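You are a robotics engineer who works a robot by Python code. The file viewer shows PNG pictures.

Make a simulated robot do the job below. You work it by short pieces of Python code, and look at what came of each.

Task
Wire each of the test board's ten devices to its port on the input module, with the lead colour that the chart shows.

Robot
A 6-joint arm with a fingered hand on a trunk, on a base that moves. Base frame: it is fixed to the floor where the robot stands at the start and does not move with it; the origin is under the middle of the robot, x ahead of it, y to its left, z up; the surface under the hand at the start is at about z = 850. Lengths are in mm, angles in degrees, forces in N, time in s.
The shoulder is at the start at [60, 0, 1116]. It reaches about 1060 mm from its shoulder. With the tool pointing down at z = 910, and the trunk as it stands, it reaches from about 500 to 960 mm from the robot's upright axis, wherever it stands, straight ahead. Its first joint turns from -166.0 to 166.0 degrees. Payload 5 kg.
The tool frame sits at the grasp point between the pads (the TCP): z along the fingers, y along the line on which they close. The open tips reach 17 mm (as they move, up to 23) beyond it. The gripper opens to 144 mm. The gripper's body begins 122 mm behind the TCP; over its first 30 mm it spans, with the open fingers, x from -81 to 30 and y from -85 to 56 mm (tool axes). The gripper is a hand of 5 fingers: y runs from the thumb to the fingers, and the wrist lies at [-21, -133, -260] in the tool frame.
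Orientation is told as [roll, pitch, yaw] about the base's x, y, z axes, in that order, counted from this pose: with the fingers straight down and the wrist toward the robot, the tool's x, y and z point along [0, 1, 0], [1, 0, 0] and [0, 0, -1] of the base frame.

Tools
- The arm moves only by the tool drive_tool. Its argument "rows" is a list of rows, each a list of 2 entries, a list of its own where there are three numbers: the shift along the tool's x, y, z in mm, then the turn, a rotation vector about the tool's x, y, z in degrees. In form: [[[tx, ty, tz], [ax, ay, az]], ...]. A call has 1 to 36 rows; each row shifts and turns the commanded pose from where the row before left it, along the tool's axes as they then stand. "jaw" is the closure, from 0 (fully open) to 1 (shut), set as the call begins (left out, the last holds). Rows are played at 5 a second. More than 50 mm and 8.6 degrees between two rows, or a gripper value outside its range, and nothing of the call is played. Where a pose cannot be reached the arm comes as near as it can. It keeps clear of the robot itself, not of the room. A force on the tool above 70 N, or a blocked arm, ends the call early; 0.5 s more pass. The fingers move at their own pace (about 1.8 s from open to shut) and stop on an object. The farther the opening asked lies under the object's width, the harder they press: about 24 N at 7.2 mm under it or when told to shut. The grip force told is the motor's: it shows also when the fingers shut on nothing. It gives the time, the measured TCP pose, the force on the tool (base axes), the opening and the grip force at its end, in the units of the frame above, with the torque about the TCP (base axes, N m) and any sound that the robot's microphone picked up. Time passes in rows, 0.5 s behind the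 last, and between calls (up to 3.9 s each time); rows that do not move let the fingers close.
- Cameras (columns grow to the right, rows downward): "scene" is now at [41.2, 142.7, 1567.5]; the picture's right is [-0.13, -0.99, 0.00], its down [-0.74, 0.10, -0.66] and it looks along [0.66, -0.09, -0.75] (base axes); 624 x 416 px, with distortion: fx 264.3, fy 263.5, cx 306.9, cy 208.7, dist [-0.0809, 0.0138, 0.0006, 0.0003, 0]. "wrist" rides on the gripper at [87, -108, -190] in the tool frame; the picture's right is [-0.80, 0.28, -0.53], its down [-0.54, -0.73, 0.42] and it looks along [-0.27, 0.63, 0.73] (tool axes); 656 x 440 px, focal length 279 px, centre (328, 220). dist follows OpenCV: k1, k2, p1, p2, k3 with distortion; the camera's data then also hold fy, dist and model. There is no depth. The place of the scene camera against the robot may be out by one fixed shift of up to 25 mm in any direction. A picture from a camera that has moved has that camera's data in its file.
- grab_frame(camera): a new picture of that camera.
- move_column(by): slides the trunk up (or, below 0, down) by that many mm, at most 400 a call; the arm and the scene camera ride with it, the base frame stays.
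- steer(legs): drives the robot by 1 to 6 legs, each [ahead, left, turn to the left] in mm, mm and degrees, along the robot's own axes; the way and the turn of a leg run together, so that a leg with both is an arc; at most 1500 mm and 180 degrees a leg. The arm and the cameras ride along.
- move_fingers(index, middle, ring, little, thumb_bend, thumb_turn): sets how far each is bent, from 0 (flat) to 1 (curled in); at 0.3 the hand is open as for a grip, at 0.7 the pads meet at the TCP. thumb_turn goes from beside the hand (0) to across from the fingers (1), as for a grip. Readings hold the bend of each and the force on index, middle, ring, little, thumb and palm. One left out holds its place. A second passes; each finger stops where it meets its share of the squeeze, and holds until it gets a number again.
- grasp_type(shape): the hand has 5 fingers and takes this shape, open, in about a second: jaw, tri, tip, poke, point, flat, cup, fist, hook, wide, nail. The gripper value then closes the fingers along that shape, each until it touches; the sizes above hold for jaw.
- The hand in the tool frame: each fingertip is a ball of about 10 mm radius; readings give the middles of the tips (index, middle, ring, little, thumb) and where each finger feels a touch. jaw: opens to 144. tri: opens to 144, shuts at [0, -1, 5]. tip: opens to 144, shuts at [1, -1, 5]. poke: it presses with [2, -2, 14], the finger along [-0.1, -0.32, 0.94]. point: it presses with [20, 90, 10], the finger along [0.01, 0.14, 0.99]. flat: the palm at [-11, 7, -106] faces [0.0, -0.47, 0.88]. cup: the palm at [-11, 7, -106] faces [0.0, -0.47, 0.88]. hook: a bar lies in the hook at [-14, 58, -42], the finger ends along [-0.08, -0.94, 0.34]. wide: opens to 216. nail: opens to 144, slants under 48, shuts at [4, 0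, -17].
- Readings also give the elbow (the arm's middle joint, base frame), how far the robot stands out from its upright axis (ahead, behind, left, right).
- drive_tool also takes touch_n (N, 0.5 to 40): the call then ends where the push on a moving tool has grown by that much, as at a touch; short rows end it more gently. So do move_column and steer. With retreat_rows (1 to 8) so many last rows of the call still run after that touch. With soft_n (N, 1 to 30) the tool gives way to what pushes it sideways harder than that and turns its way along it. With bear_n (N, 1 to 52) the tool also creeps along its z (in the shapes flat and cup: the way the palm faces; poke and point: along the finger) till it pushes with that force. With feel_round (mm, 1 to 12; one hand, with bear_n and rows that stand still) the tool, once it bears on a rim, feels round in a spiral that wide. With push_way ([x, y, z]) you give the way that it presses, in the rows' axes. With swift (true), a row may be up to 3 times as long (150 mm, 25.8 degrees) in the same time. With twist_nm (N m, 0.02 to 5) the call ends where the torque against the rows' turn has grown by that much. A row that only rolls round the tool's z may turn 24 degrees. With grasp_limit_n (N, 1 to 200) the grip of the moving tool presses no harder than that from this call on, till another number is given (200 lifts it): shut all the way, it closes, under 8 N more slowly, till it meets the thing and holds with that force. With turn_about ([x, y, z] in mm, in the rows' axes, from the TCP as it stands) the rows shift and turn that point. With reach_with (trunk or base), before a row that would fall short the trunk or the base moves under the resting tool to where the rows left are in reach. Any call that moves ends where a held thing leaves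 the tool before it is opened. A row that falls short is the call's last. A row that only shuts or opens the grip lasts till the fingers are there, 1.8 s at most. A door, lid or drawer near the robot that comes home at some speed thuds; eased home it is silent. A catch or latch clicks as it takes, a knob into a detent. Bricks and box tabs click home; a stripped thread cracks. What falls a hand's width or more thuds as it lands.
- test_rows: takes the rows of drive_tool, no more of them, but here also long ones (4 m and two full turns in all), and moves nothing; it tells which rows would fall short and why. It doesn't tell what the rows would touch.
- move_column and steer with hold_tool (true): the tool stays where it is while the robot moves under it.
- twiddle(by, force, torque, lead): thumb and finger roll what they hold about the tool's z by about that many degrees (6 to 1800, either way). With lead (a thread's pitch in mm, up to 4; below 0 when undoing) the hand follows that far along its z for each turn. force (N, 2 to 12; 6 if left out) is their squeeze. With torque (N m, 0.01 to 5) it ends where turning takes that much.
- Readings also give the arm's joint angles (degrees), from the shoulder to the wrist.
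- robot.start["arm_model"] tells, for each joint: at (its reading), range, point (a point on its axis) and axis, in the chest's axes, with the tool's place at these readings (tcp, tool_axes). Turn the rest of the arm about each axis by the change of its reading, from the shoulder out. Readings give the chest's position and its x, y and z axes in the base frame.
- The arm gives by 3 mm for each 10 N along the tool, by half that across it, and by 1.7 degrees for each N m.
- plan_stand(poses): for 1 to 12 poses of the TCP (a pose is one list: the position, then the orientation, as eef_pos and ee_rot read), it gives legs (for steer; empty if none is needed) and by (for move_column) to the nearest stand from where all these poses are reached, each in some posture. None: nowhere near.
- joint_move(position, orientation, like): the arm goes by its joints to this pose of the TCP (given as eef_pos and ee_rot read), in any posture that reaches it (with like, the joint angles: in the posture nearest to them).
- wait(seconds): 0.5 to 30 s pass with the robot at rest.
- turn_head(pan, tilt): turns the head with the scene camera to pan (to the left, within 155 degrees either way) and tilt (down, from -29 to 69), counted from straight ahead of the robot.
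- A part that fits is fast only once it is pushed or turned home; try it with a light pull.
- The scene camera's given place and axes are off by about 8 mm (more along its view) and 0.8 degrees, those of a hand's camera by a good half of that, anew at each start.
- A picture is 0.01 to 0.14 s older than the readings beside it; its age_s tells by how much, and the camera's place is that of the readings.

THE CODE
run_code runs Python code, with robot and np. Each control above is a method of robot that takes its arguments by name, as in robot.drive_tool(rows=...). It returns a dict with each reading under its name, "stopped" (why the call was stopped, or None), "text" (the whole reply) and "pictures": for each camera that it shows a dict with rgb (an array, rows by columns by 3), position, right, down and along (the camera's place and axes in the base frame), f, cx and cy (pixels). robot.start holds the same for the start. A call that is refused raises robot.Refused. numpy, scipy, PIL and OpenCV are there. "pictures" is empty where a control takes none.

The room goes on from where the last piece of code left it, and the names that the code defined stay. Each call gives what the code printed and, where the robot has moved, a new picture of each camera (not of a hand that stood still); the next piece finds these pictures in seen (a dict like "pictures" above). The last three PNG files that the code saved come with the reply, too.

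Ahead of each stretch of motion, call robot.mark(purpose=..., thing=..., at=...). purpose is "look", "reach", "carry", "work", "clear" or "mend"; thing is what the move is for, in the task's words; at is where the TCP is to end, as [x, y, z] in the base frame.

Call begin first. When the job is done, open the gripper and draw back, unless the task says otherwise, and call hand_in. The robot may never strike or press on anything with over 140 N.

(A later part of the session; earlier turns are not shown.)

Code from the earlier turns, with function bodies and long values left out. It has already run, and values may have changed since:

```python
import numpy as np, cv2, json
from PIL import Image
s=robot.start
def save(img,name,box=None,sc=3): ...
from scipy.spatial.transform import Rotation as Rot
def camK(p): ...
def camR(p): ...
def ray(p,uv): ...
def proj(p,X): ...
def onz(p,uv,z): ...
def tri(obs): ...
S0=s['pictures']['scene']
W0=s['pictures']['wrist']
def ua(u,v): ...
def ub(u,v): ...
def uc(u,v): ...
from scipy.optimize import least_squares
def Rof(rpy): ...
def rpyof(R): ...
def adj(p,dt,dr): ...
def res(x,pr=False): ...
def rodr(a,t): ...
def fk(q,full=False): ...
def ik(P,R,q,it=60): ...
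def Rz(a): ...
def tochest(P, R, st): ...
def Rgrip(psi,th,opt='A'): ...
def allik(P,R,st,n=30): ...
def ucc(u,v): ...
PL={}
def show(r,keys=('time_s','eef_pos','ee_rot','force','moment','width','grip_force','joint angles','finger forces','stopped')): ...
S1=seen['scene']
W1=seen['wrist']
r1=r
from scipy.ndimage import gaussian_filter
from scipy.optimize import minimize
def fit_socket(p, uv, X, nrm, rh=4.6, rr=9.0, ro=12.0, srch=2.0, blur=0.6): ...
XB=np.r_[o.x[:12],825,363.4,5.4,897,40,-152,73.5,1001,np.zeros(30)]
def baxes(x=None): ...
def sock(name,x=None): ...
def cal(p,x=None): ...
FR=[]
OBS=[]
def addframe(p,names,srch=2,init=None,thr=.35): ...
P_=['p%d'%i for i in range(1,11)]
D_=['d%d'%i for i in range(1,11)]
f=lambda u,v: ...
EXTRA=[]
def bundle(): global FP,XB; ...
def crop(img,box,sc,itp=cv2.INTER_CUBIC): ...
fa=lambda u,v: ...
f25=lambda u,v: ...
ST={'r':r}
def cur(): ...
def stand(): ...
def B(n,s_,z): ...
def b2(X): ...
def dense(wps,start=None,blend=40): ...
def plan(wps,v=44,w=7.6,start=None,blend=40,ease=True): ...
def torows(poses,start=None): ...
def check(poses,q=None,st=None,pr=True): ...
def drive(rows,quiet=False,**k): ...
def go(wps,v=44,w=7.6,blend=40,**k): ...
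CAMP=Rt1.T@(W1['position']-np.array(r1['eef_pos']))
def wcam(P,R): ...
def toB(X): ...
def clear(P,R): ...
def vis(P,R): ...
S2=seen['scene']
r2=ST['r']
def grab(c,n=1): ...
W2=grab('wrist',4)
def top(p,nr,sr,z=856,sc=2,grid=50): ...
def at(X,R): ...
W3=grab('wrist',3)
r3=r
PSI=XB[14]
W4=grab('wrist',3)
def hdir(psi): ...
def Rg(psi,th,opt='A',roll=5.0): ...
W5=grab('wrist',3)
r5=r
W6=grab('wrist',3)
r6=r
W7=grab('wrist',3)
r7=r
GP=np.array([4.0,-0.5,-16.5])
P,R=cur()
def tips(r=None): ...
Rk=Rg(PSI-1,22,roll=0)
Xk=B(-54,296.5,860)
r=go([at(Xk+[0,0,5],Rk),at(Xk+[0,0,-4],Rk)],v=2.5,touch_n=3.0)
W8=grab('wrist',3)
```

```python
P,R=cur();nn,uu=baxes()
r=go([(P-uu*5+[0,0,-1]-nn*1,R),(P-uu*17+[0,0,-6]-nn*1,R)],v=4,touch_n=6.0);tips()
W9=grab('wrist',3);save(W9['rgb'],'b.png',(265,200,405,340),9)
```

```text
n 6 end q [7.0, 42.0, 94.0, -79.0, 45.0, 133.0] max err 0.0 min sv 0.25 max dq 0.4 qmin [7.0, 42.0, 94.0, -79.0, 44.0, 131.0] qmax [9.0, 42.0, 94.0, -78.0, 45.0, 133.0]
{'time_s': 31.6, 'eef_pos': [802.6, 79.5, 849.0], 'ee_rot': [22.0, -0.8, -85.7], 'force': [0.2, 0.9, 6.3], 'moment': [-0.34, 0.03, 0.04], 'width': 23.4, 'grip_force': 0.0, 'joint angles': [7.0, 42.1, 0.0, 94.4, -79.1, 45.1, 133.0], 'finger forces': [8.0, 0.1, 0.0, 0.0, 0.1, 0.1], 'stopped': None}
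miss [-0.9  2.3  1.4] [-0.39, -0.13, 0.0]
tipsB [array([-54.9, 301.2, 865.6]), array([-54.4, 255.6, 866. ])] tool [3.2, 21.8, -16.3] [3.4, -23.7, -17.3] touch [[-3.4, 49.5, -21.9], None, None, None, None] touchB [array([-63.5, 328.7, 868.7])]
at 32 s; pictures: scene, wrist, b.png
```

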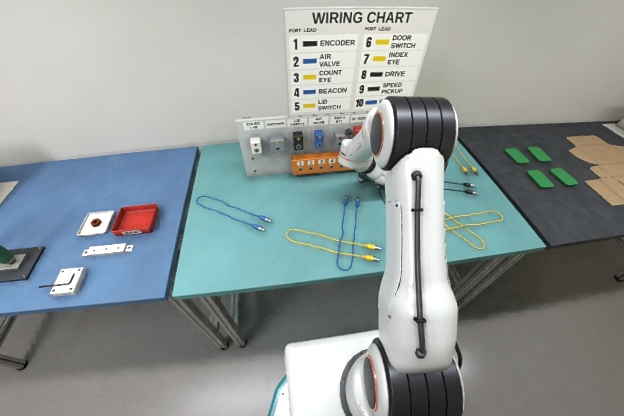

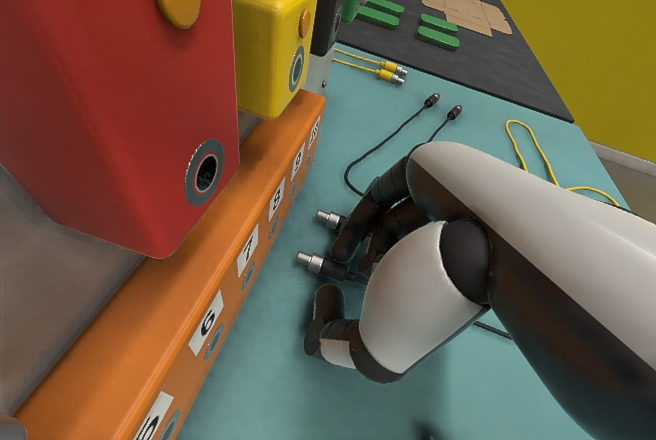

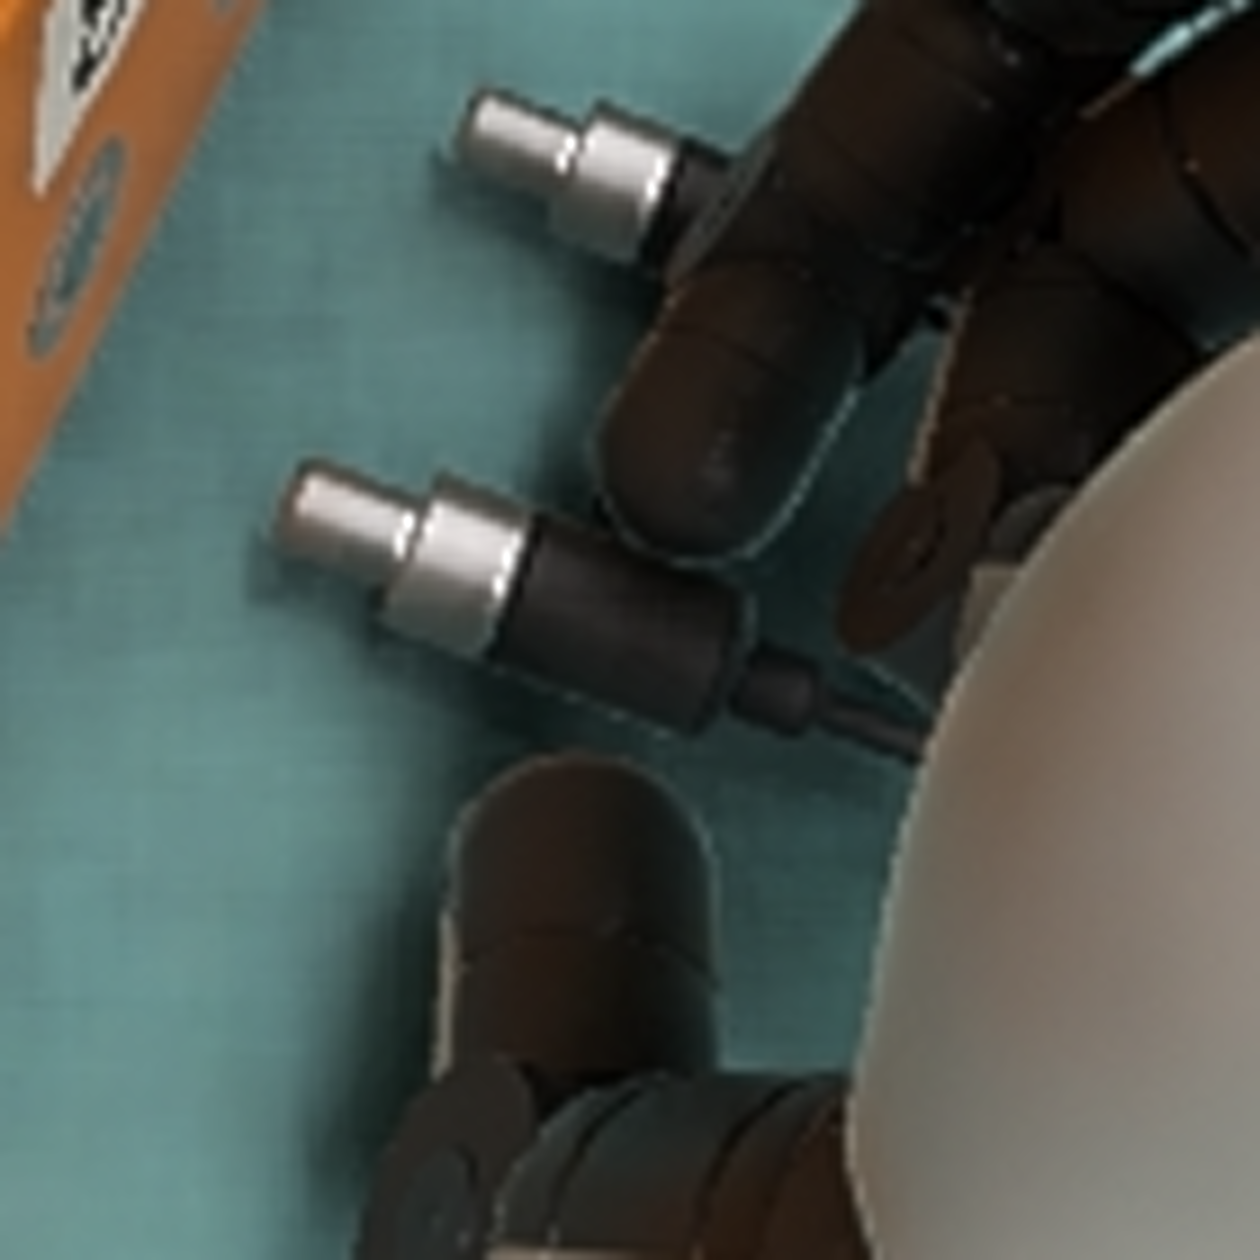

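```python
Image.fromarray(np.hstack([top(W8,(-100,0),(270,360),z=858.5,sc=8,grid=10),top(W9,(-100,0),(260,350),z=858.5,sc=8,grid=10)])).save('a.png')
def blob(p,X,kind,rad=16):
    q=cal(p);uv=proj(q,X)[0];d=np.linalg.norm(X-q['position']);h=int(rad*q['f']/d*1.6)+2;u0,v0=np.round(uv).astype(int)
    if u0-h<0 or v0-h<0 or u0+h>=p['rgb'].shape[1] or v0+h>=p['rgb'].shape[0]: return None
    im=cv2.resize(p['rgb'][v0-h:v0+h+1,u0-h:u0+h+1],None,fx=6,fy=6,interpolation=cv2.INTER_CUBIC).astype(float)
    m=((im[...,0]-im[...,2])>45)&((im[...,1]-im[...,2])>35);m=m.astype(np.uint8);k=max(3,int(9.5*q['f']/d*6));m=cv2.morphologyEx(m,cv2.MORPH_OPEN,cv2.getStructuringElement(cv2.MORPH_ELLIPSE,(k,k)))
    n,l,st_,c=cv2.connectedComponentsWithStats(m)
    if n<2: return None
    i=1+np.argmin(np.linalg.norm(c[1:]-(h+.5)*6,axis=1));return (c[i]+.5)/6-.5+[u0-h,v0-h]
for nm,X,views in [('Y4a',B(-37,687,858),[W3,W4,W5,W6,W7,W8,W9,S1,S2]),('Y4b',B(-37,729,858),[W1,W3,W4,W5,W6,W7,W8,W9,S1,S2]),('Y1a',PL['Y1a'][0],[W0,W1,S0,S1]),('Y1b',PL['Y1b'][0],[W0,W1,S0,S1]),('Y3b',PL['Y3b'][0],[W0,W1,S0,S1,S2])]:
    ob=[(cal(p),blob(p,X,'y')) for p in views];ob=[o for o in ob if o[1] is not None];Y,e=tri(ob);print(nm,len(ob),b2(Y),np.round(e,1))
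```

```text
Y4a 9 [-42.6 679.6 862.7] [2.3 3.7 5.3 4.  3.5 3.3 1.1 1.7 1.7]
Y4b 10 [-41.6 728.2 851.8] [2.4 4.1 4.2 3.5 3.1 4.  3.7 4.6 2.9 3.2]
Y1a 4 [-351.8  176.5  858.6] [0.7 1.2 0.3 0.8]
Y1b 4 [-390.3  159.7  858.6] [1.1 1.4 0.4 1. ]
Y3b 5 [-325.9  426.1  859. ] [0.9 1.5 0.4 0.6 0.4]
at 32 s; pictures: a.png
```

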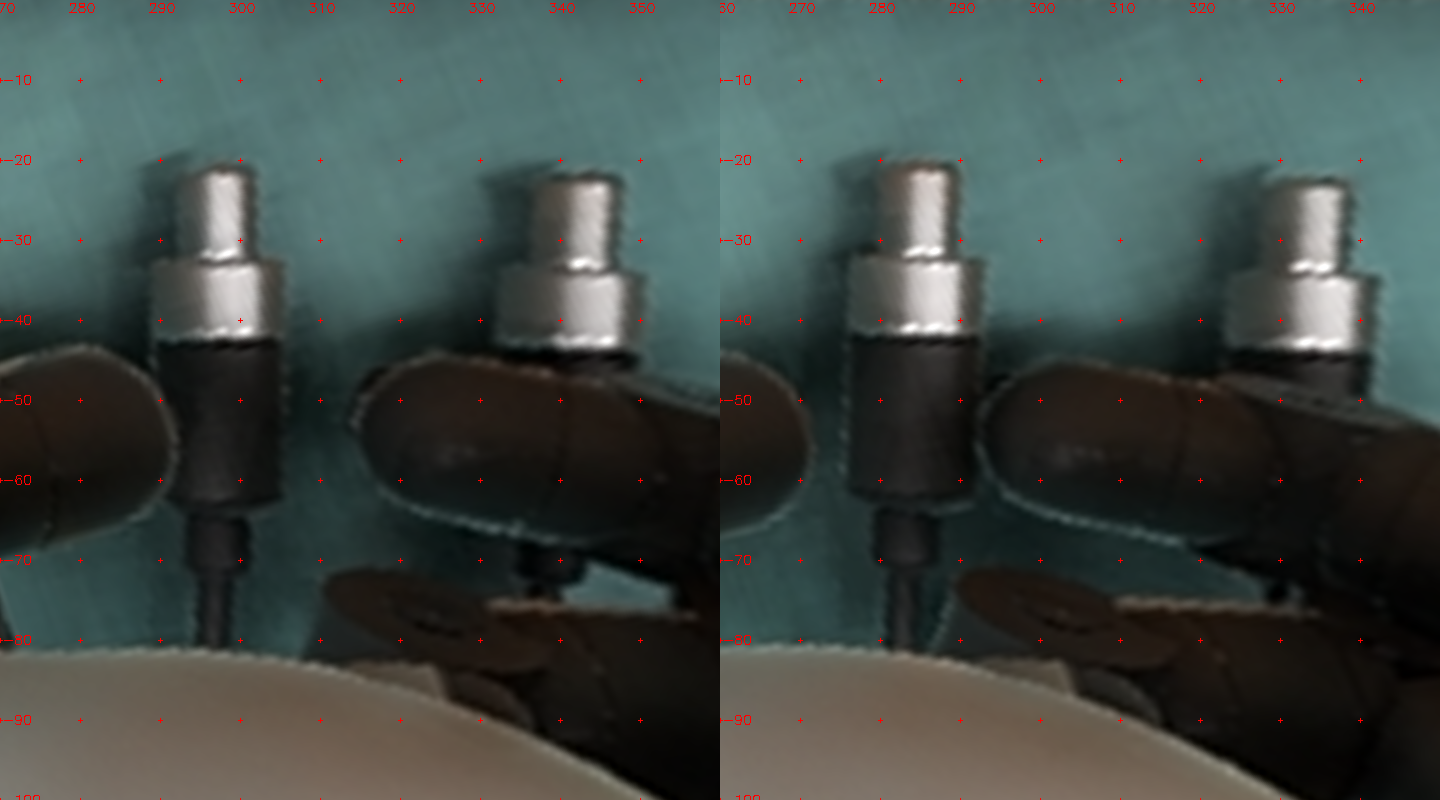

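```python
P,R=cur()
r=go([(P-uu*2+[0,0,2.5],R),(P-uu*13+[0,0,2.0],R)],v=6);tips()
P,R=cur()
r=go([(P+[0,0,-10],R)],v=2.5,touch_n=3.0);tips()
W9=grab('wrist',3);save(W9['rgb'],'b.png',(265,200,405,340),9)
```

```text
n 4 end q [6.0, 42.0, 95.0, -79.0, 46.0, 134.0] max err 0.0001 min sv 0.26 max dq 0.5 qmin [6.0, 42.0, 95.0, -79.0, 45.0, 133.0] qmax [7.0, 42.0, 95.0, -79.0, 46.0, 134.0]
{'time_s': 32.8, 'eef_pos': [801.8, 91.2, 846.9], 'ee_rot': [21.9, -0.3, -85.8], 'force': [-0.5, 0.0, -0.3], 'moment': [0.0, 0.0, -0.03], 'width': 25.8, 'grip_force': 0.1, 'joint angles': [5.9, 41.9, 0.0, 94.7, -78.3, 45.5, 133.2], 'finger forces': [0.0, 0.1, 0.0, 0.1, 0.0, 0.0], 'stopped': None}
miss [ 0.4 -1.2 -4.1] [0.49, 0.14, -0.1]
tipsB [array([-54.6, 290.7, 863.6]), array([-54.1, 244.1, 864.1])] tool [3.3, 22.9, -16.5] [3.4, -23.7, -17.3] touch None touchB []
n 6 end q [6.0, 43.0, 95.0, -79.0, 45.0, 135.0] max err 0.0001 min sv 0.26 max dq 0.5 qmin [6.0, 42.0, 95.0, -79.0, 45.0, 134.0] qmax [6.0, 43.0, 95.0, -79.0, 45.0, 135.0]
{'time_s': 34.6, 'eef_pos': [801.1, 90.8, 843.9], 'ee_rot': [21.9, -0.3, -85.7], 'force': [-0.6, -0.3, 2.0], 'moment': [0.01, 0.01, 0.01], 'width': 24.3, 'grip_force': 0.1, 'joint angles': [6.0, 42.2, 0.0, 94.8, -78.5, 45.3, 133.6], 'finger forces': [1.0, 0.0, 0.1, 0.0, 1.1, 0.0], 'stopped': "stopped in row 5: the force on the tool changed by as much as was asked; the commanded pose now lies on the row's line, as far along as the tool got"}
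miss [-0.7 -0.4  7. ] [-0.0, 0.0, 0.1]
tipsB [array([-53.8, 291.1, 860.3]), array([-56. , 245.9, 862.3])] tool [4.6, 23.0, -15.7] [2.8, -22.2, -18.8] touch [[-2.4, 15.5, -7.7], None, None, None, [-1.8, -15.2, -6.8]] touchB [array([-57.2, 283.6, 850.2]), array([-55.9, 253. , 849.5])]
at 35 s; pictures: scene, wrist, b.png
```

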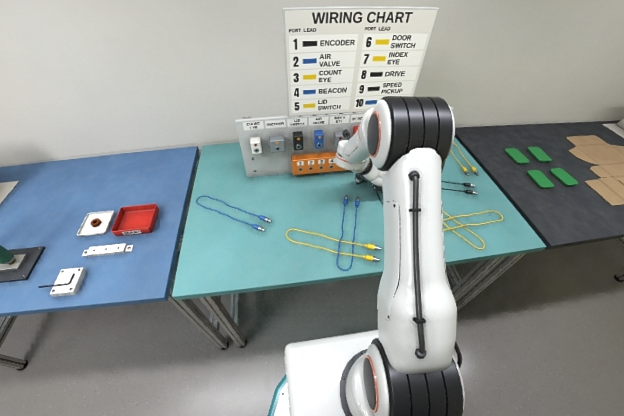

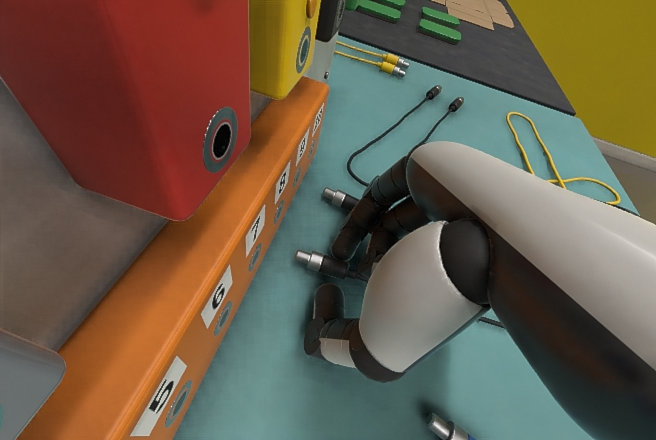

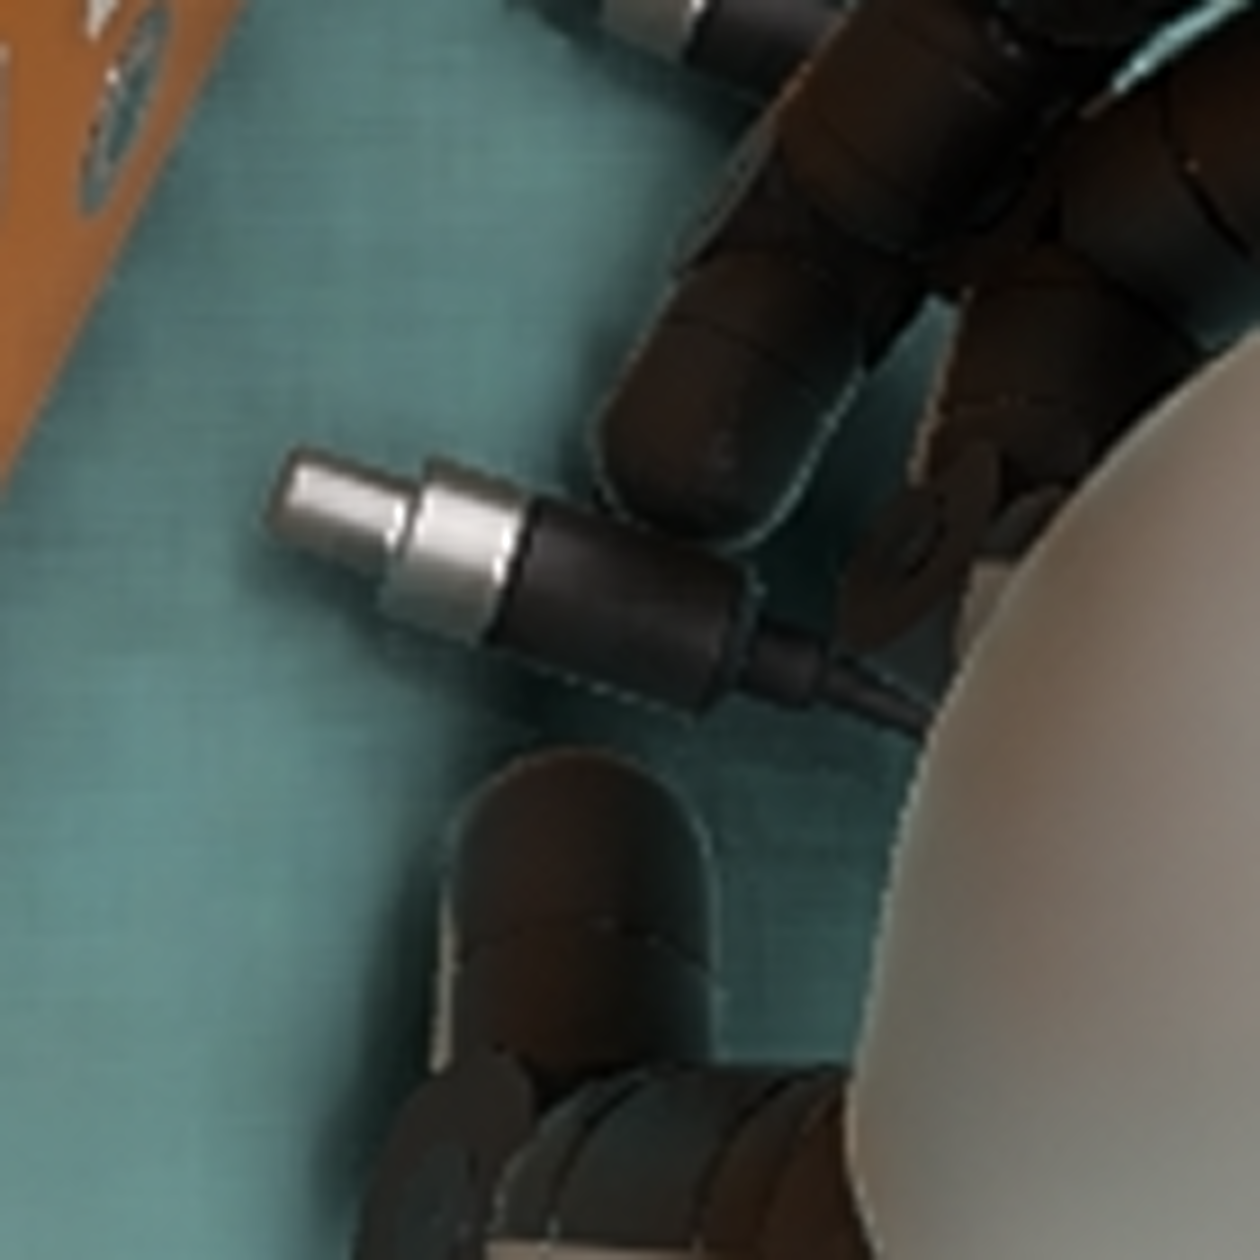

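```python
Z=[[0,0,0],[0,0,0]]
P,R=cur()
r=drive([Z]*5,jaw=1.0,grasp_limit_n=6,bear_n=3,push_way=(R.T@np.array([0,0,-1.])).tolist());tips()
W10=grab('wrist',3);r10=r;save(W10['rgb'],'b.png',(265,200,405,340),9)
```

```text
{'time_s': 36.1, 'eef_pos': [800.5, 91.3, 843.7], 'ee_rot': [21.9, -0.2, -85.7], 'force': [0.0, 1.0, 2.2], 'moment': [0.01, 0.0, 0.01], 'width': 9.7, 'grip_force': 2.8, 'joint angles': [6.0, 42.2, 0.0, 94.8, -78.6, 45.2, 133.8], 'finger forces': [2.9, 0.1, 0.0, 0.0, 3.9, 0.0], 'stopped': None}
tipsB [array([-55.2, 282.5, 860.2]), array([-55.1, 249.7, 861.2])] tool [3.8, 14.9, -16.2] [3.9, -17.9, -17.4] touch [[3.1, 5.4, -14.2], None, None, None, [1.8, -9.5, -13.9]] touchB [array([-55. , 273. , 858.1]), array([-55.8, 258.1, 857.2])]
at 36 s; pictures: scene, wrist, b.png
```

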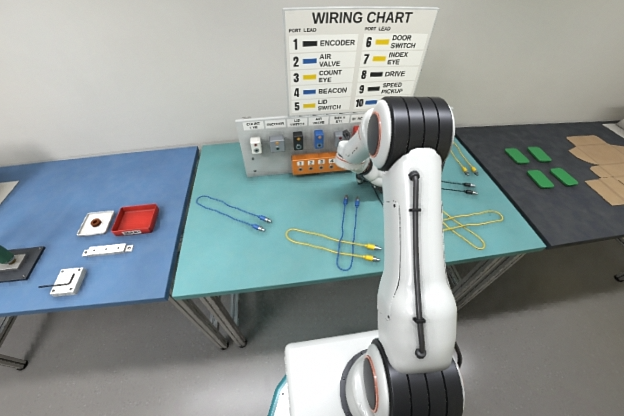

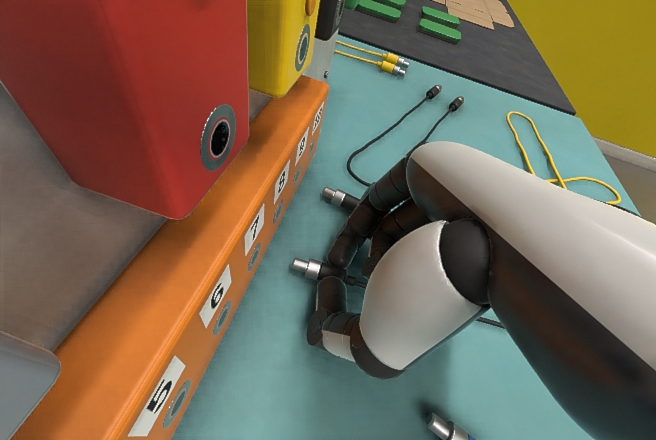

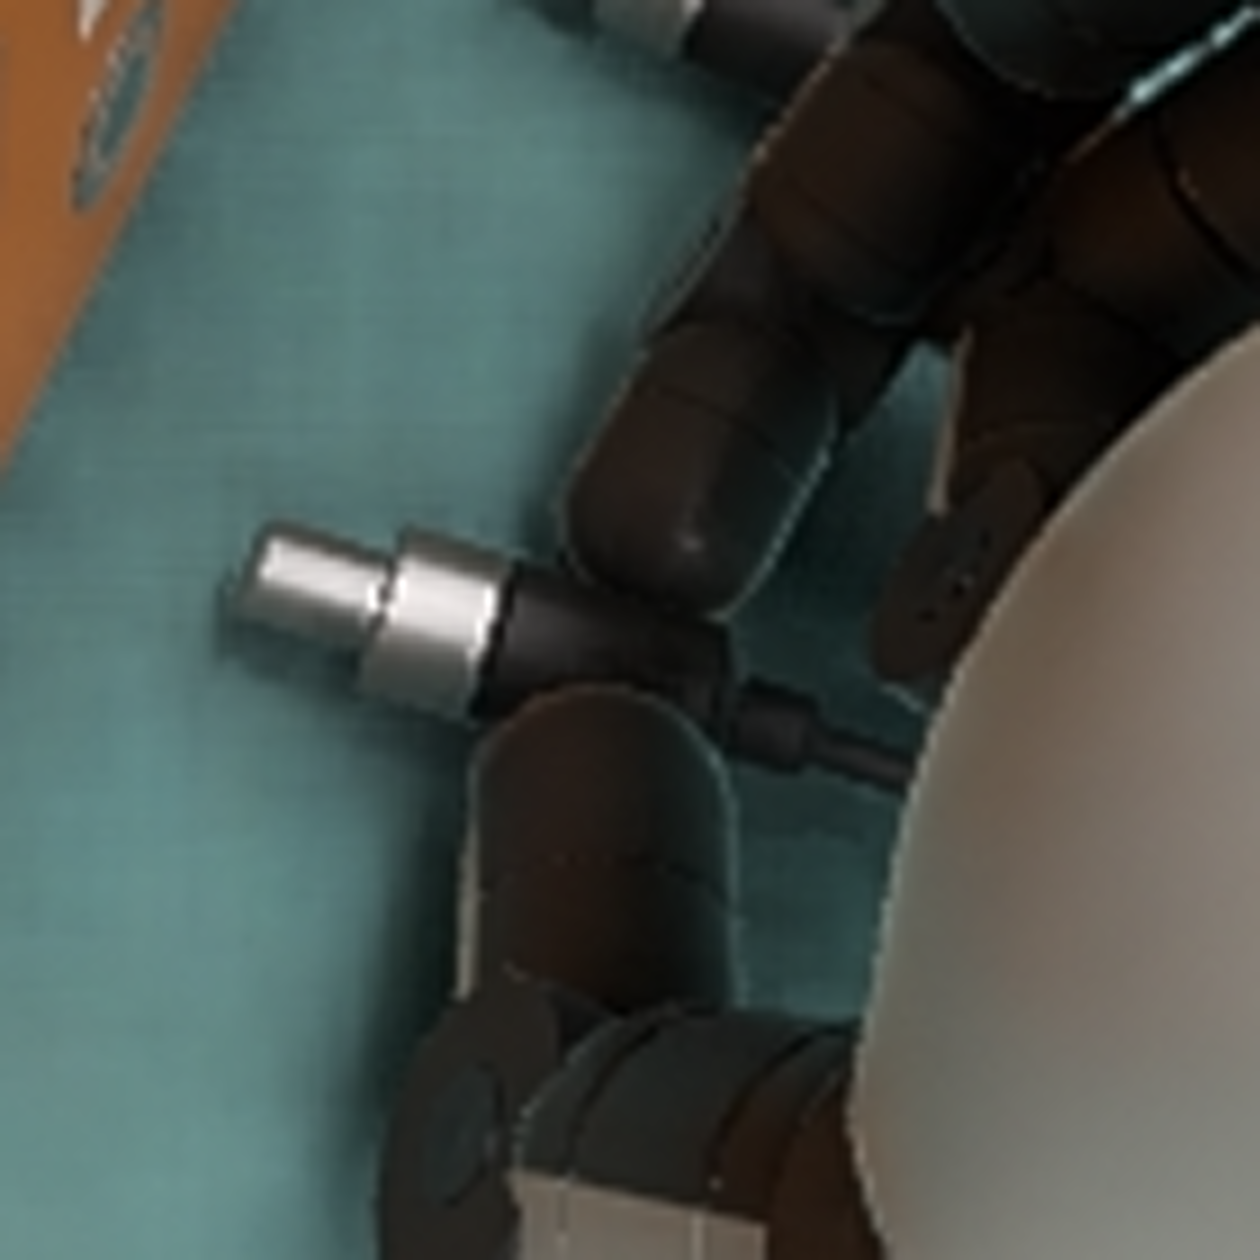

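```python
P,R=cur()
robot.mark(purpose='carry',thing='black lead, first plug to port 1',at=(sock('p1')-nn*25).tolist())
r=go([(P+[0,0,14],R),(P+[0,0,45]-nn*15-uu*25,R)],v=10,grasp_limit_n=15,jaw=1.0);tips()
W11=grab('wrist',3);r11=r
Image.fromarray(np.hstack([crop(W10['rgb'],(280,240,370,310),9),crop(W11['rgb'],(280,240,370,310),9)])).save('b.png')
```

```text
n 7 end q [4.0, 36.0, 99.0, -76.0, 48.0, 130.0] max err 0.0001 min sv 0.26 max dq 1.2 qmin [4.0, 36.0, 95.0, -78.0, 45.0, 130.0] qmax [6.0, 42.0, 99.0, -76.0, 48.0, 133.0]
{'time_s': 37.9, 'eef_pos': [782.6, 114.0, 889.9], 'ee_rot': [22.1, -0.4, -85.7], 'force': [0.8, -0.2, -0.3], 'moment': [0.0, 0.0, 0.0], 'width': 8.9, 'grip_force': 6.9, 'joint angles': [3.6, 35.2, 0.0, 99.2, -76.0, 48.4, 130.4], 'finger forces': [4.9, 0.0, 0.0, 0.0, 4.9, 0.0], 'stopped': None}
miss [-0.7 -0.9  1.2] [-0.18, -0.21, 0.0]
tipsB [array([-69.7, 256.9, 907.2]), array([-72.6, 226.6, 907.8])] tool [5.3, 13.6, -16.4] [2.5, -16.7, -18.4] touch [[3.8, 6.7, -15.2], None, None, None, [3.2, -7.7, -15.8]] touchB [array([-70.6, 250. , 905.5]), array([-71.1, 235.6, 905.7])]
at 38 s; pictures: scene, wrist, b.png
```

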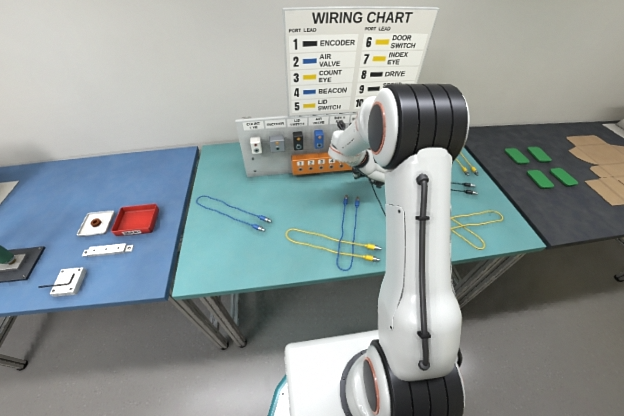

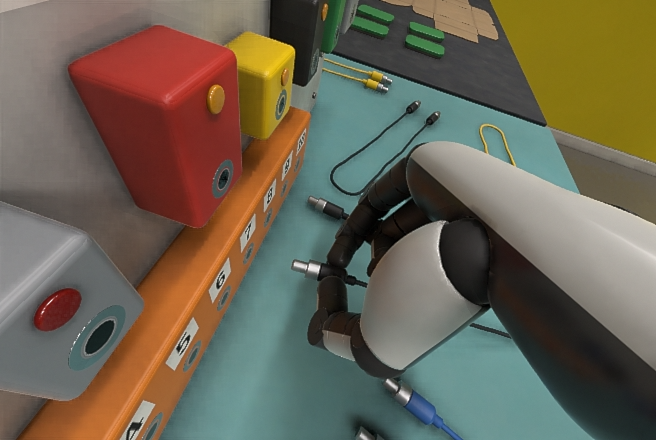

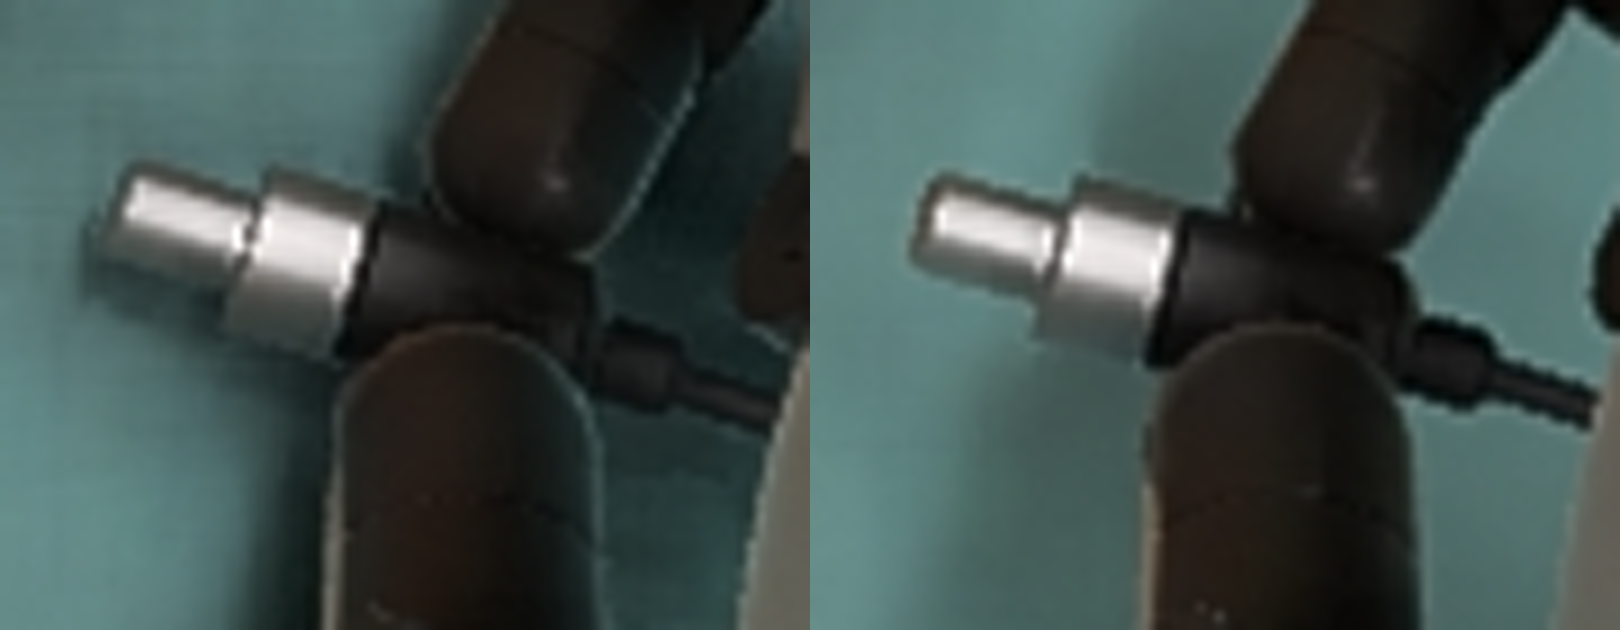

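```python
from scipy.ndimage import map_coordinates
DIM=dict(rp=4.3,rc=7.5,rb=7.3,t1=12.,t2=21.5,t3=43.5)
def pproj(q,X):
    c=(np.atleast_2d(X)-q['position'])@camR(q);return np.stack([c[:,0]/c[:,2]*q['f']+q['cx'],c[:,1]/c[:,2]*q['f']+q['cy']],1)
def plug_edges(q,tip,a,D=DIM):
    # points on the outline with outward normals (3D), and a kind
    v=q['position']-(tip-a*25);w=v-a*(v@a);d=np.linalg.norm(w);w/=d;e=np.cross(a,w);P=[];N=[];K=[]
    for r_,ta,tb,k in((D['rp'],2,D['t1']-2.5,0),(D['rc'],D['t1']+1.5,D['t2']-1,0),(D['rb'],D['t2']+1.5,D['t3']-2,1)):
        for t in np.linspace(ta,tb,6 if k==0 else 10):
            for sg in(-1,1):
                nr=w*(r_/d)+sg*e*np.sqrt(1-(r_/d)**2);P.append(tip-a*t+nr*r_);N.append(nr);K.append(k)
    for ph in np.radians(np.linspace(-55,55,9)):
        nr=w*np.cos(ph)+e*np.sin(ph);P.append(tip-a*D['t2']+nr*D['rb']);N.append(-a);K.append(2)
        sg=1 if (q['position']-tip)@a<0 else -1
        P.append(tip+(w*np.cos(ph)*sg+e*np.sin(ph))*(D['rp']-.8));N.append(a);K.append(3)
    return np.array(P),np.array(N),np.array(K)
def feat(p):
    im=p['rgb'].astype(float);L=np.log(im+12);m=L.mean(2,keepdims=True);c=L-m
    return [gaussian_filter(x,.55) for x in(c[...,0]*3.5,c[...,1]*3.5,c[...,2]*3.5,m[...,0]*.6)]
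def plug_score(q,F,tip,a,D=DIM,dl=.8,mask=None):
    P,N,K=plug_edges(q,tip,a,D);uv=pproj(q,P);n2=pproj(q,P+N*.5)-uv;n2/=np.linalg.norm(n2,axis=1,keepdims=True)
    A=uv+n2*dl;B_=uv-n2*dl;S=np.vstack([A,B_])
    g=np.array([map_coordinates(f,[S[:,1],S[:,0]],order=1,mode='nearest') for f in F]);g=g[:,:len(A)]-g[:,len(A):]
    sc=np.sqrt((g**2).sum(0)+1e-4)**.7
    if mask is not None: sc=sc*mask(P,K)
    return sc.mean()
def avec(psi,pit=0): return hdir(psi)*np.cos(np.radians(pit))+np.array([0,0,np.sin(np.radians(pit))])
def fit_plug(p,C,psi,z,pit=0,sr=4,sa=8,held=False,D=DIM,tg=33.):
    # C: guess of the body's middle; z: height of the axis there. returns middle, heading, score
    q=cal(p);F=feat(p);mask=(lambda P,K:(K!=1)*1.) if held else None
    def f(x):
        a=avec(x[2],pit);return -plug_score(q,F,np.array([x[0],x[1],z])+a*tg,a,D,mask=mask)
    gs=np.arange(-sr,sr+.1,1.5);cand=sorted([(f([C[0]+i,C[1]+j,psi+k]),C[0]+i,C[1]+j,psi+k) for i in gs for j in gs for k in np.arange(-sa,sa+.1,4.)])[:4]
    o=min([minimize(f,c[1:],method='Nelder-Mead',options=dict(xatol=.03,fatol=1e-5,initial_simplex=np.array(c[1:])+np.array([[0,0,0],[1,0,0],[0,1,0],[0,0,3]]))) for c in cand],key=lambda o:o.fun)
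    return np.array([o.x[0],o.x[1],z]),o.x[2],-o.fun
def overlay(p,C,psi,pit=0,sc=8,h=42,D=DIM,tg=33.,extra=()):
    q=cal(p);a=avec(psi,pit);P,N,K=plug_edges(q,C+a*tg,a,D);uv=pproj(q,P);c=np.round(pproj(q,C+a*8)[0]).astype(int)
    pad=cv2.copyMakeBorder(p['rgb'],h,h,h,h,cv2.BORDER_CONSTANT);c=np.clip(c,0,[655,439]);im=crop(pad,(c[0],c[1],c[0]+2*h,c[1]+2*h),sc).copy()
    for x in uv: cv2.circle(im,tuple(np.round((x-c+h+.5)*sc).astype(int).tolist()),2,(255,0,0),-1)
    for X in extra: cv2.drawMarker(im,tuple(np.round((pproj(q,X)[0]-c+h+.5)*sc).astype(int).tolist()),(255,0,255),0,14,2)
    return im
for W_,nm in((W7,['d6','d7']),(W8,['d6','d7']),(W10,['p5','d6','d7']),(W11,['p4','p5','p6','d5','d6','d7'])): addframe(W_,nm,2,thr=.45)
bundle()
ims=[]
for W_,rr,z in((W10,r10,857.4),(W11,r11,904.3)):
    P,R=np.array(rr['eef_pos']),Rof(rr['ee_rot']);C,ps_,sc_=fit_plug(W_,P+R@GP,PSI,z,held=True);print(b2(C),round(ps_,1),round(sc_,3),'tool',R.T@(C-P),np.round(R.T@hdir(ps_),3).tolist());ims.append(overlay(W_,C,ps_))
Image.fromarray(np.hstack(ims)).save('a.png')
```

```text
d6 [3.5 1.1] 0.34 | d7 [2.  0.4] 0.39 | 
d6 [0.4 1.9] 0.47 | d7 [0.5 0.1] 0.39 | 
p5 [3.7 3. ] 0.29 | d6 [6.8 1.4] 0.36 | d7 [4.1 0.3] 0.41 | 
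p5 [0.2 3.1] 0.2 | p6 [0.2 2.5] 0.2 | d5 [1.  6.4] 0.24 | d6 [0.9 3.3] 0.27 | d7 [0.6 2.7] 0.33 | 
cost 17.9 310
cams [-12.05, 17.63, -2.67, -0.35, 0.29, 0.11, -1.97, -1.33, -3.14, -0.17, 0.46, 0.14]
board [827.49, 363.41, 5.19, 896.43, 39.94, -152.41, 73.85, 1001.17] sd [1.06, 1.08, 1.98, 0.09, 0.12, 0.14, 1.42, 1.23, 0.17, 2.03, 0.09, 0.55, 0.17, 2.02]
depth [ 0.2 -0.1  0.9  0.3 -0.2 -0.2  0.1  0.1 -0.1  0. ] ds [ 0.1  0.  -0.  -0.  -0.1 -0.1  0.1 -0.   0.   0. ] dz [-0.1 -0.   0.   0.   0.1  0.1 -0.1  0.1  0.1 -0.1]
[-54.5 267.5 857.4] 7.1 0.363 tool [  2.3  -1.  -13.9] [0.927, -0.048, 0.372]
[-69.3 240.4 904.3] 9.9 0.349 tool [  3.5  -3.8 -14.1] [0.922, -0.097, 0.374]
at 38 s; pictures: a.png
```

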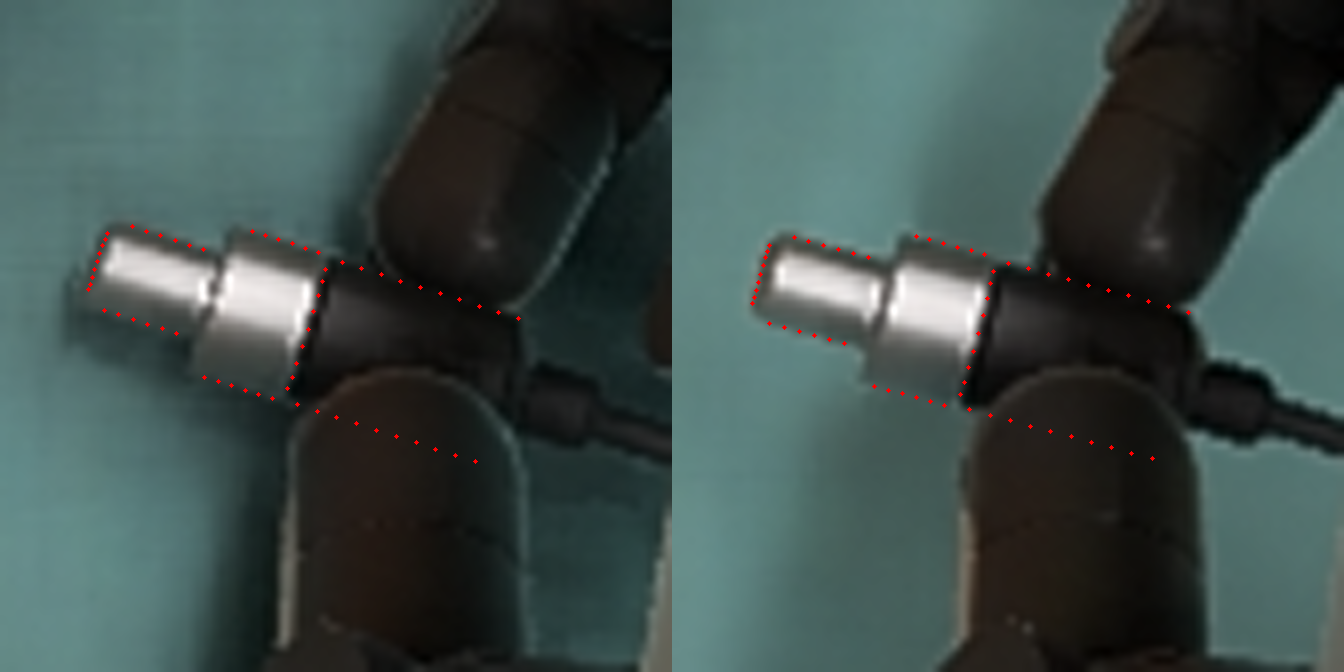

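```python
DIM=dict(rp=4.3,rc=7.5,rb=7.3,t1=12.,t2=21.5,t3=43.5,rr=3.9,t4=51.5)
_pe=plug_edges
def plug_edges(q,tip,a,D=None):
    D=D or DIM;v=q['position']-(tip-a*25);w=v-a*(v@a);d=np.linalg.norm(w);w/=d;e=np.cross(a,w)
    t=np.r_[np.linspace(2,D['t1']-2.5,6),np.linspace(D['t1']+1.5,D['t2']-1,7),np.linspace(D['t2']+1.5,D['t3']-2,10),np.linspace(D['t3']+2.5,D['t4']-1,5)];r_=np.r_[[D['rp']]*6,[D['rc']]*7,[D['rb']]*10,[D['rr']]*5];k=np.r_[[0]*13,[1]*10,[4]*5]
    t=np.r_[t,t];r_=np.r_[r_,r_];k=np.r_[k,k];sg=np.r_[np.ones(28),-np.ones(28)]
    N=w*(r_/d)[:,None]+e*(sg*np.sqrt(1-(r_/d)**2))[:,None];P=tip-a*t[:,None]+N*r_[:,None]
    ph=np.radians(np.linspace(-55,55,9))[:,None];g=1 if (q['position']-tip)@a<0 else -1
    P2=tip-a*D['t2']+(w*np.cos(ph)+e*np.sin(ph))*D['rb'];P3=tip+(w*np.cos(ph)*(-g)+e*np.sin(ph))*(D['rp']-.8)
    return np.vstack([P,P2,P3]),np.vstack([N,np.tile(-a,(9,1)),np.tile(a,(9,1))]),np.r_[k,[2]*9,[3]*9]
def pproj(q,X):
    if '_R' not in q: q['_R']=camR(q)
    c=(np.atleast_2d(X)-q['position'])@q['_R'];x=c[:,0]/c[:,2];y=c[:,1]/c[:,2]
    if 'dist' in q:
        k=q['dist'];r2_=x*x+y*y;f=1+k[0]*r2_+k[1]*r2_**2;x,y=x*f+2*k[2]*x*y+k[3]*(r2_+2*x*x),y*f+k[2]*(r2_+2*y*y)+2*k[3]*x*y
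    return np.stack([x*q['f']+q['cx'],y*q.get('fy',q['f'])+q['cy']],1)
plug_score.__defaults__=(DIM,.8,None);fit_plug.__defaults__=(0,4,8,False,DIM,33.);overlay.__defaults__=(0,8,42,DIM,33.,())
prs=[(W0,s),(W1,r1),(W2,r2),(W3,r3),(W5,r5),(W6,r6),(W7,r7),(W10,r10),(W11,r11)]
CP=np.array([Rof(rr['ee_rot']).T@(W_['position']-np.array(rr['eef_pos'])) for W_,rr in prs]);CR=Rot.from_matrix([Rof(rr['ee_rot']).T@camR(W_) for W_,rr in prs])
print(CP,np.round(np.degrees((CR.mean().inv()*CR).as_rotvec()),2).tolist())
CAMP=CP.mean(0);CAMR=CR.mean().as_matrix()
ZP=857.4;TIE=[];ims=[]
def fidx(p):
    for i,f in enumerate(FR):
        if f is p: return i
    FR.append(p);return len(FR)-1
for nm,views in [('Y1a',[W0,W1]),('Y1b',[W0,W1]),('B2a',[W0,W1]),('B2b',[W0,W1,W11]),('B1a',[W1,W2]),('Y3b',[W0,W1]),('K1b',[W0,W3,W7])]:
    for W_ in views:
        C,ps_,sc_=fit_plug(W_,PL[nm][0],PL[nm][1],ZP,sr=9 if nm!='K1b' else 6);print(nm,b2(C),round(ps_,1),round(sc_,2));ims.append(overlay(W_,C,ps_,sc=4,h=32));TIE.append((fidx(W_),nm,pproj(cal(W_),C)[0]))
while len(ims)%6: ims.append(ims[0]*0)
Image.fromarray(np.vstack([np.hstack(ims[i:i+6]) for i in range(0,len(ims),6)])).save('a.png')
```

```text
[[  86.6 -109.1 -187.9]
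 [  88.2 -107.1 -188.7]
 [  86.3 -108.9 -189.9]
 [  87.6 -108.3 -189.9]
 [  85.3 -108.6 -188.8]
 [  86.6 -107.6 -188.2]
 [  86.4 -107.2 -188.6]
 [  86.6 -107.7 -190.2]
 [  87.  -108.8 -188.5]] [[0.01, -0.05, -0.17], [0.09, 0.03, -0.08], [-0.05, -0.09, -0.08], [0.1, 0.06, 0.07], [-0.02, 0.05, 0.07], [0.06, 0.0, 0.22], [-0.05, -0.05, -0.09], [0.01, 0.01, -0.01], [-0.14, 0.04, 0.08]]
Y1a [-352.3  178.1  857.4] -106.9 1.0
Y1a [-350.   178.3  857.4] -105.6 1.04
Y1b [-390.9  161.1  857.4] -105.7 1.01
Y1b [-388.6  161.5  857.4] -105.4 1.05
B2a [-153.9  142.9  857.4] -14.5 0.72
B2a [-152.6  143.6  857.4] -14.2 0.74
B2b [-168.3  182.4  857.4] -14.5 0.71
B2b [-166.9  183.1  857.4] -14.5 0.72
B2b [-167.6  181.8  857.4] -14.2 0.68
B1a [-187.5 -153.2  857.4] -117.2 0.7
B1a [-190.1 -154.4  857.4] -118.1 0.7
Y3b [-325.2  424.1  857.4] 101.9 1.02
Y3b [-323.3  427.7  857.4] 100.8 0.99
K1b [-49.5 342.4 857.4] 1.6 0.6
K1b [-54.6 343.7 857.4] 1.4 0.54
K1b [-54.8 343.3 857.4] 1.1 0.54
at 38 s; pictures: a.png
```

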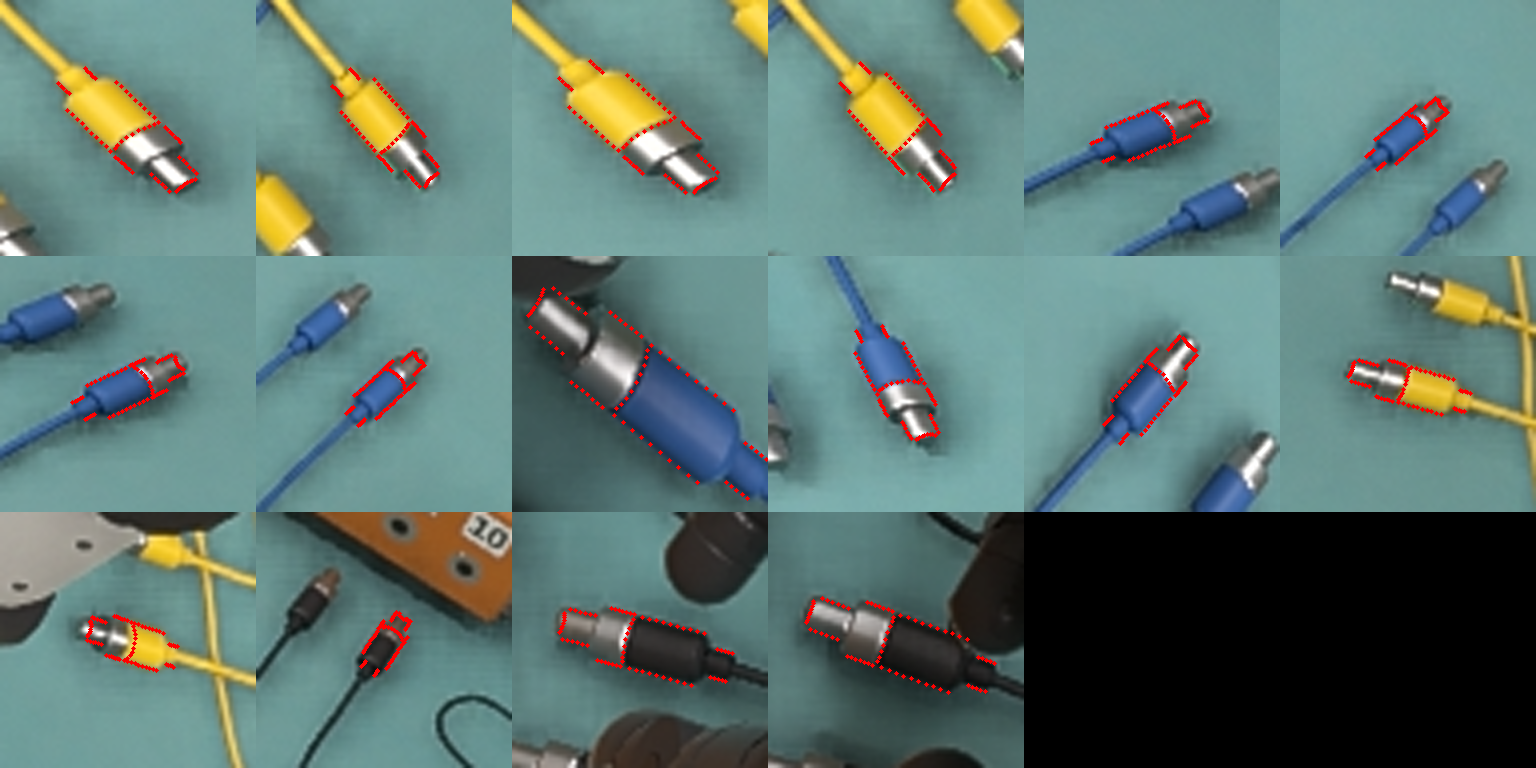

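```python
TIE=[t for i,t in enumerate(TIE) if i not in(11,12,13)]
TP={nm:PL[nm][0][:2].copy() for _,nm,_ in TIE}
SOCKT=[]  # (socket name, measured base position, sd)
def bundle():
    global XB,FP
    nf=len(FR);tn=list(TP)
    for f in FR: f['_R0']=camR(f)
    def res(y):
        x=y[:50];fp=y[50:50+6*nf].reshape(nf,6);tp=y[50+6*nf:].reshape(-1,2)
        r=[x[0:3]/14,x[3:6]/.5,x[6:9]/3,x[9:12]/.3,x[20:30]/.4,x[30:40]/.3,x[40:50]/.3,fp[:,:3].ravel()/.6,fp[:,3:].ravel()/.09]
        SK={n:sock(n,x) for n in P_+D_};Rv=Rot.from_rotvec(np.radians(np.vstack([x[3:6],x[9:12],fp[:,3:]]))).as_matrix()
        for k,f in enumerate(FR):
            ob=[(SK[n],uv) for kk,n,uv in OBS if kk==k]+[(np.r_[tp[tn.index(n)],ZP],uv) for kk,n,uv in TIE if kk==k]
            if not ob: continue
            j=0 if 'dist' in f else 1;q={a:f[a] for a in('f','cx','cy','fy','dist') if a in f};q['position']=f['position']+f['_R0']@(x[6*j:6*j+3]+fp[k,:3]);q['_R']=f['_R0']@Rv[j]@Rv[2+k]
            r.append((pproj(q,np.array([X for X,_ in ob]))-np.array([uv for _,uv in ob])).ravel()/.25)
        for n,X,sd in SOCKT: r.append((SK[n]-X)/np.array(sd))
        for e in EXTRA: r.append(np.atleast_1d(e(x)))
        return np.concatenate(r)
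    o=least_squares(res,np.r_[XB,np.zeros(6*nf),np.ravel([TP[n] for n in tn])],loss='soft_l1',f_scale=2);XB=o.x[:50];FP=o.x[50:50+6*nf].reshape(nf,6)
    for n,v in zip(tn,o.x[50+6*nf:].reshape(-1,2)): TP[n]=v
    sd=np.sqrt(np.diag(np.linalg.inv(o.jac.T@o.jac)))
    print('cost',round(o.cost,1),len(o.fun));print('cams',np.round(XB[:12],2).tolist());print('board',np.round(XB[12:20],2).tolist(),'sd',np.round(sd[6:20],2).tolist())
bundle();PSI=XB[14];nn,uu=baxes()
def handcam(p,r=None):
    r=r or ST['r'];P,R=np.array(r['eef_pos']),Rof(r['ee_rot']);q=dict(p);q['position']=P+R@CAMP;q['right'],q['down'],q['along']=(R@CAMR).T;return q,P,R
ims=[]
for W_,rr in((W10,r10),(W11,r11)):
    q,P,R=handcam(W_,rr);C0=P+R@np.array([3,-1,-14.3]);C,ps_,sc_=fit_plug(q,C0,PSI,C0[2],held=True);print(b2(C),round(ps_,1),round(sc_,3),'tool',R.T@(C-P),np.round(R.T@hdir(ps_),3).tolist());ims.append(overlay(q,C,ps_))
Image.fromarray(np.hstack(ims)).save('a.png')
```

```text
cost 19.1 342
cams [-11.75, 18.24, -3.08, -0.35, 0.26, 0.04, -2.19, -0.82, -3.03, -0.13, 0.43, 0.07]
board [827.21, 363.88, 5.27, 895.84, 39.97, -152.62, 73.9, 1000.74] sd [0.86, 0.57, 0.9, 0.07, 0.09, 0.12, 1.15, 1.03, 0.13, 0.48, 0.08, 0.47, 0.15, 0.51]
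[-53.8 266.2 858.1] 7.5 0.37 tool [  3.4  -2.7 -14.2] [0.926, -0.056, 0.372]
[-69.3 241.6 904.3] 9.7 0.389 tool [  3.5  -3.  -14.1] [0.923, -0.095, 0.374]
at 38 s; pictures: a.png
```

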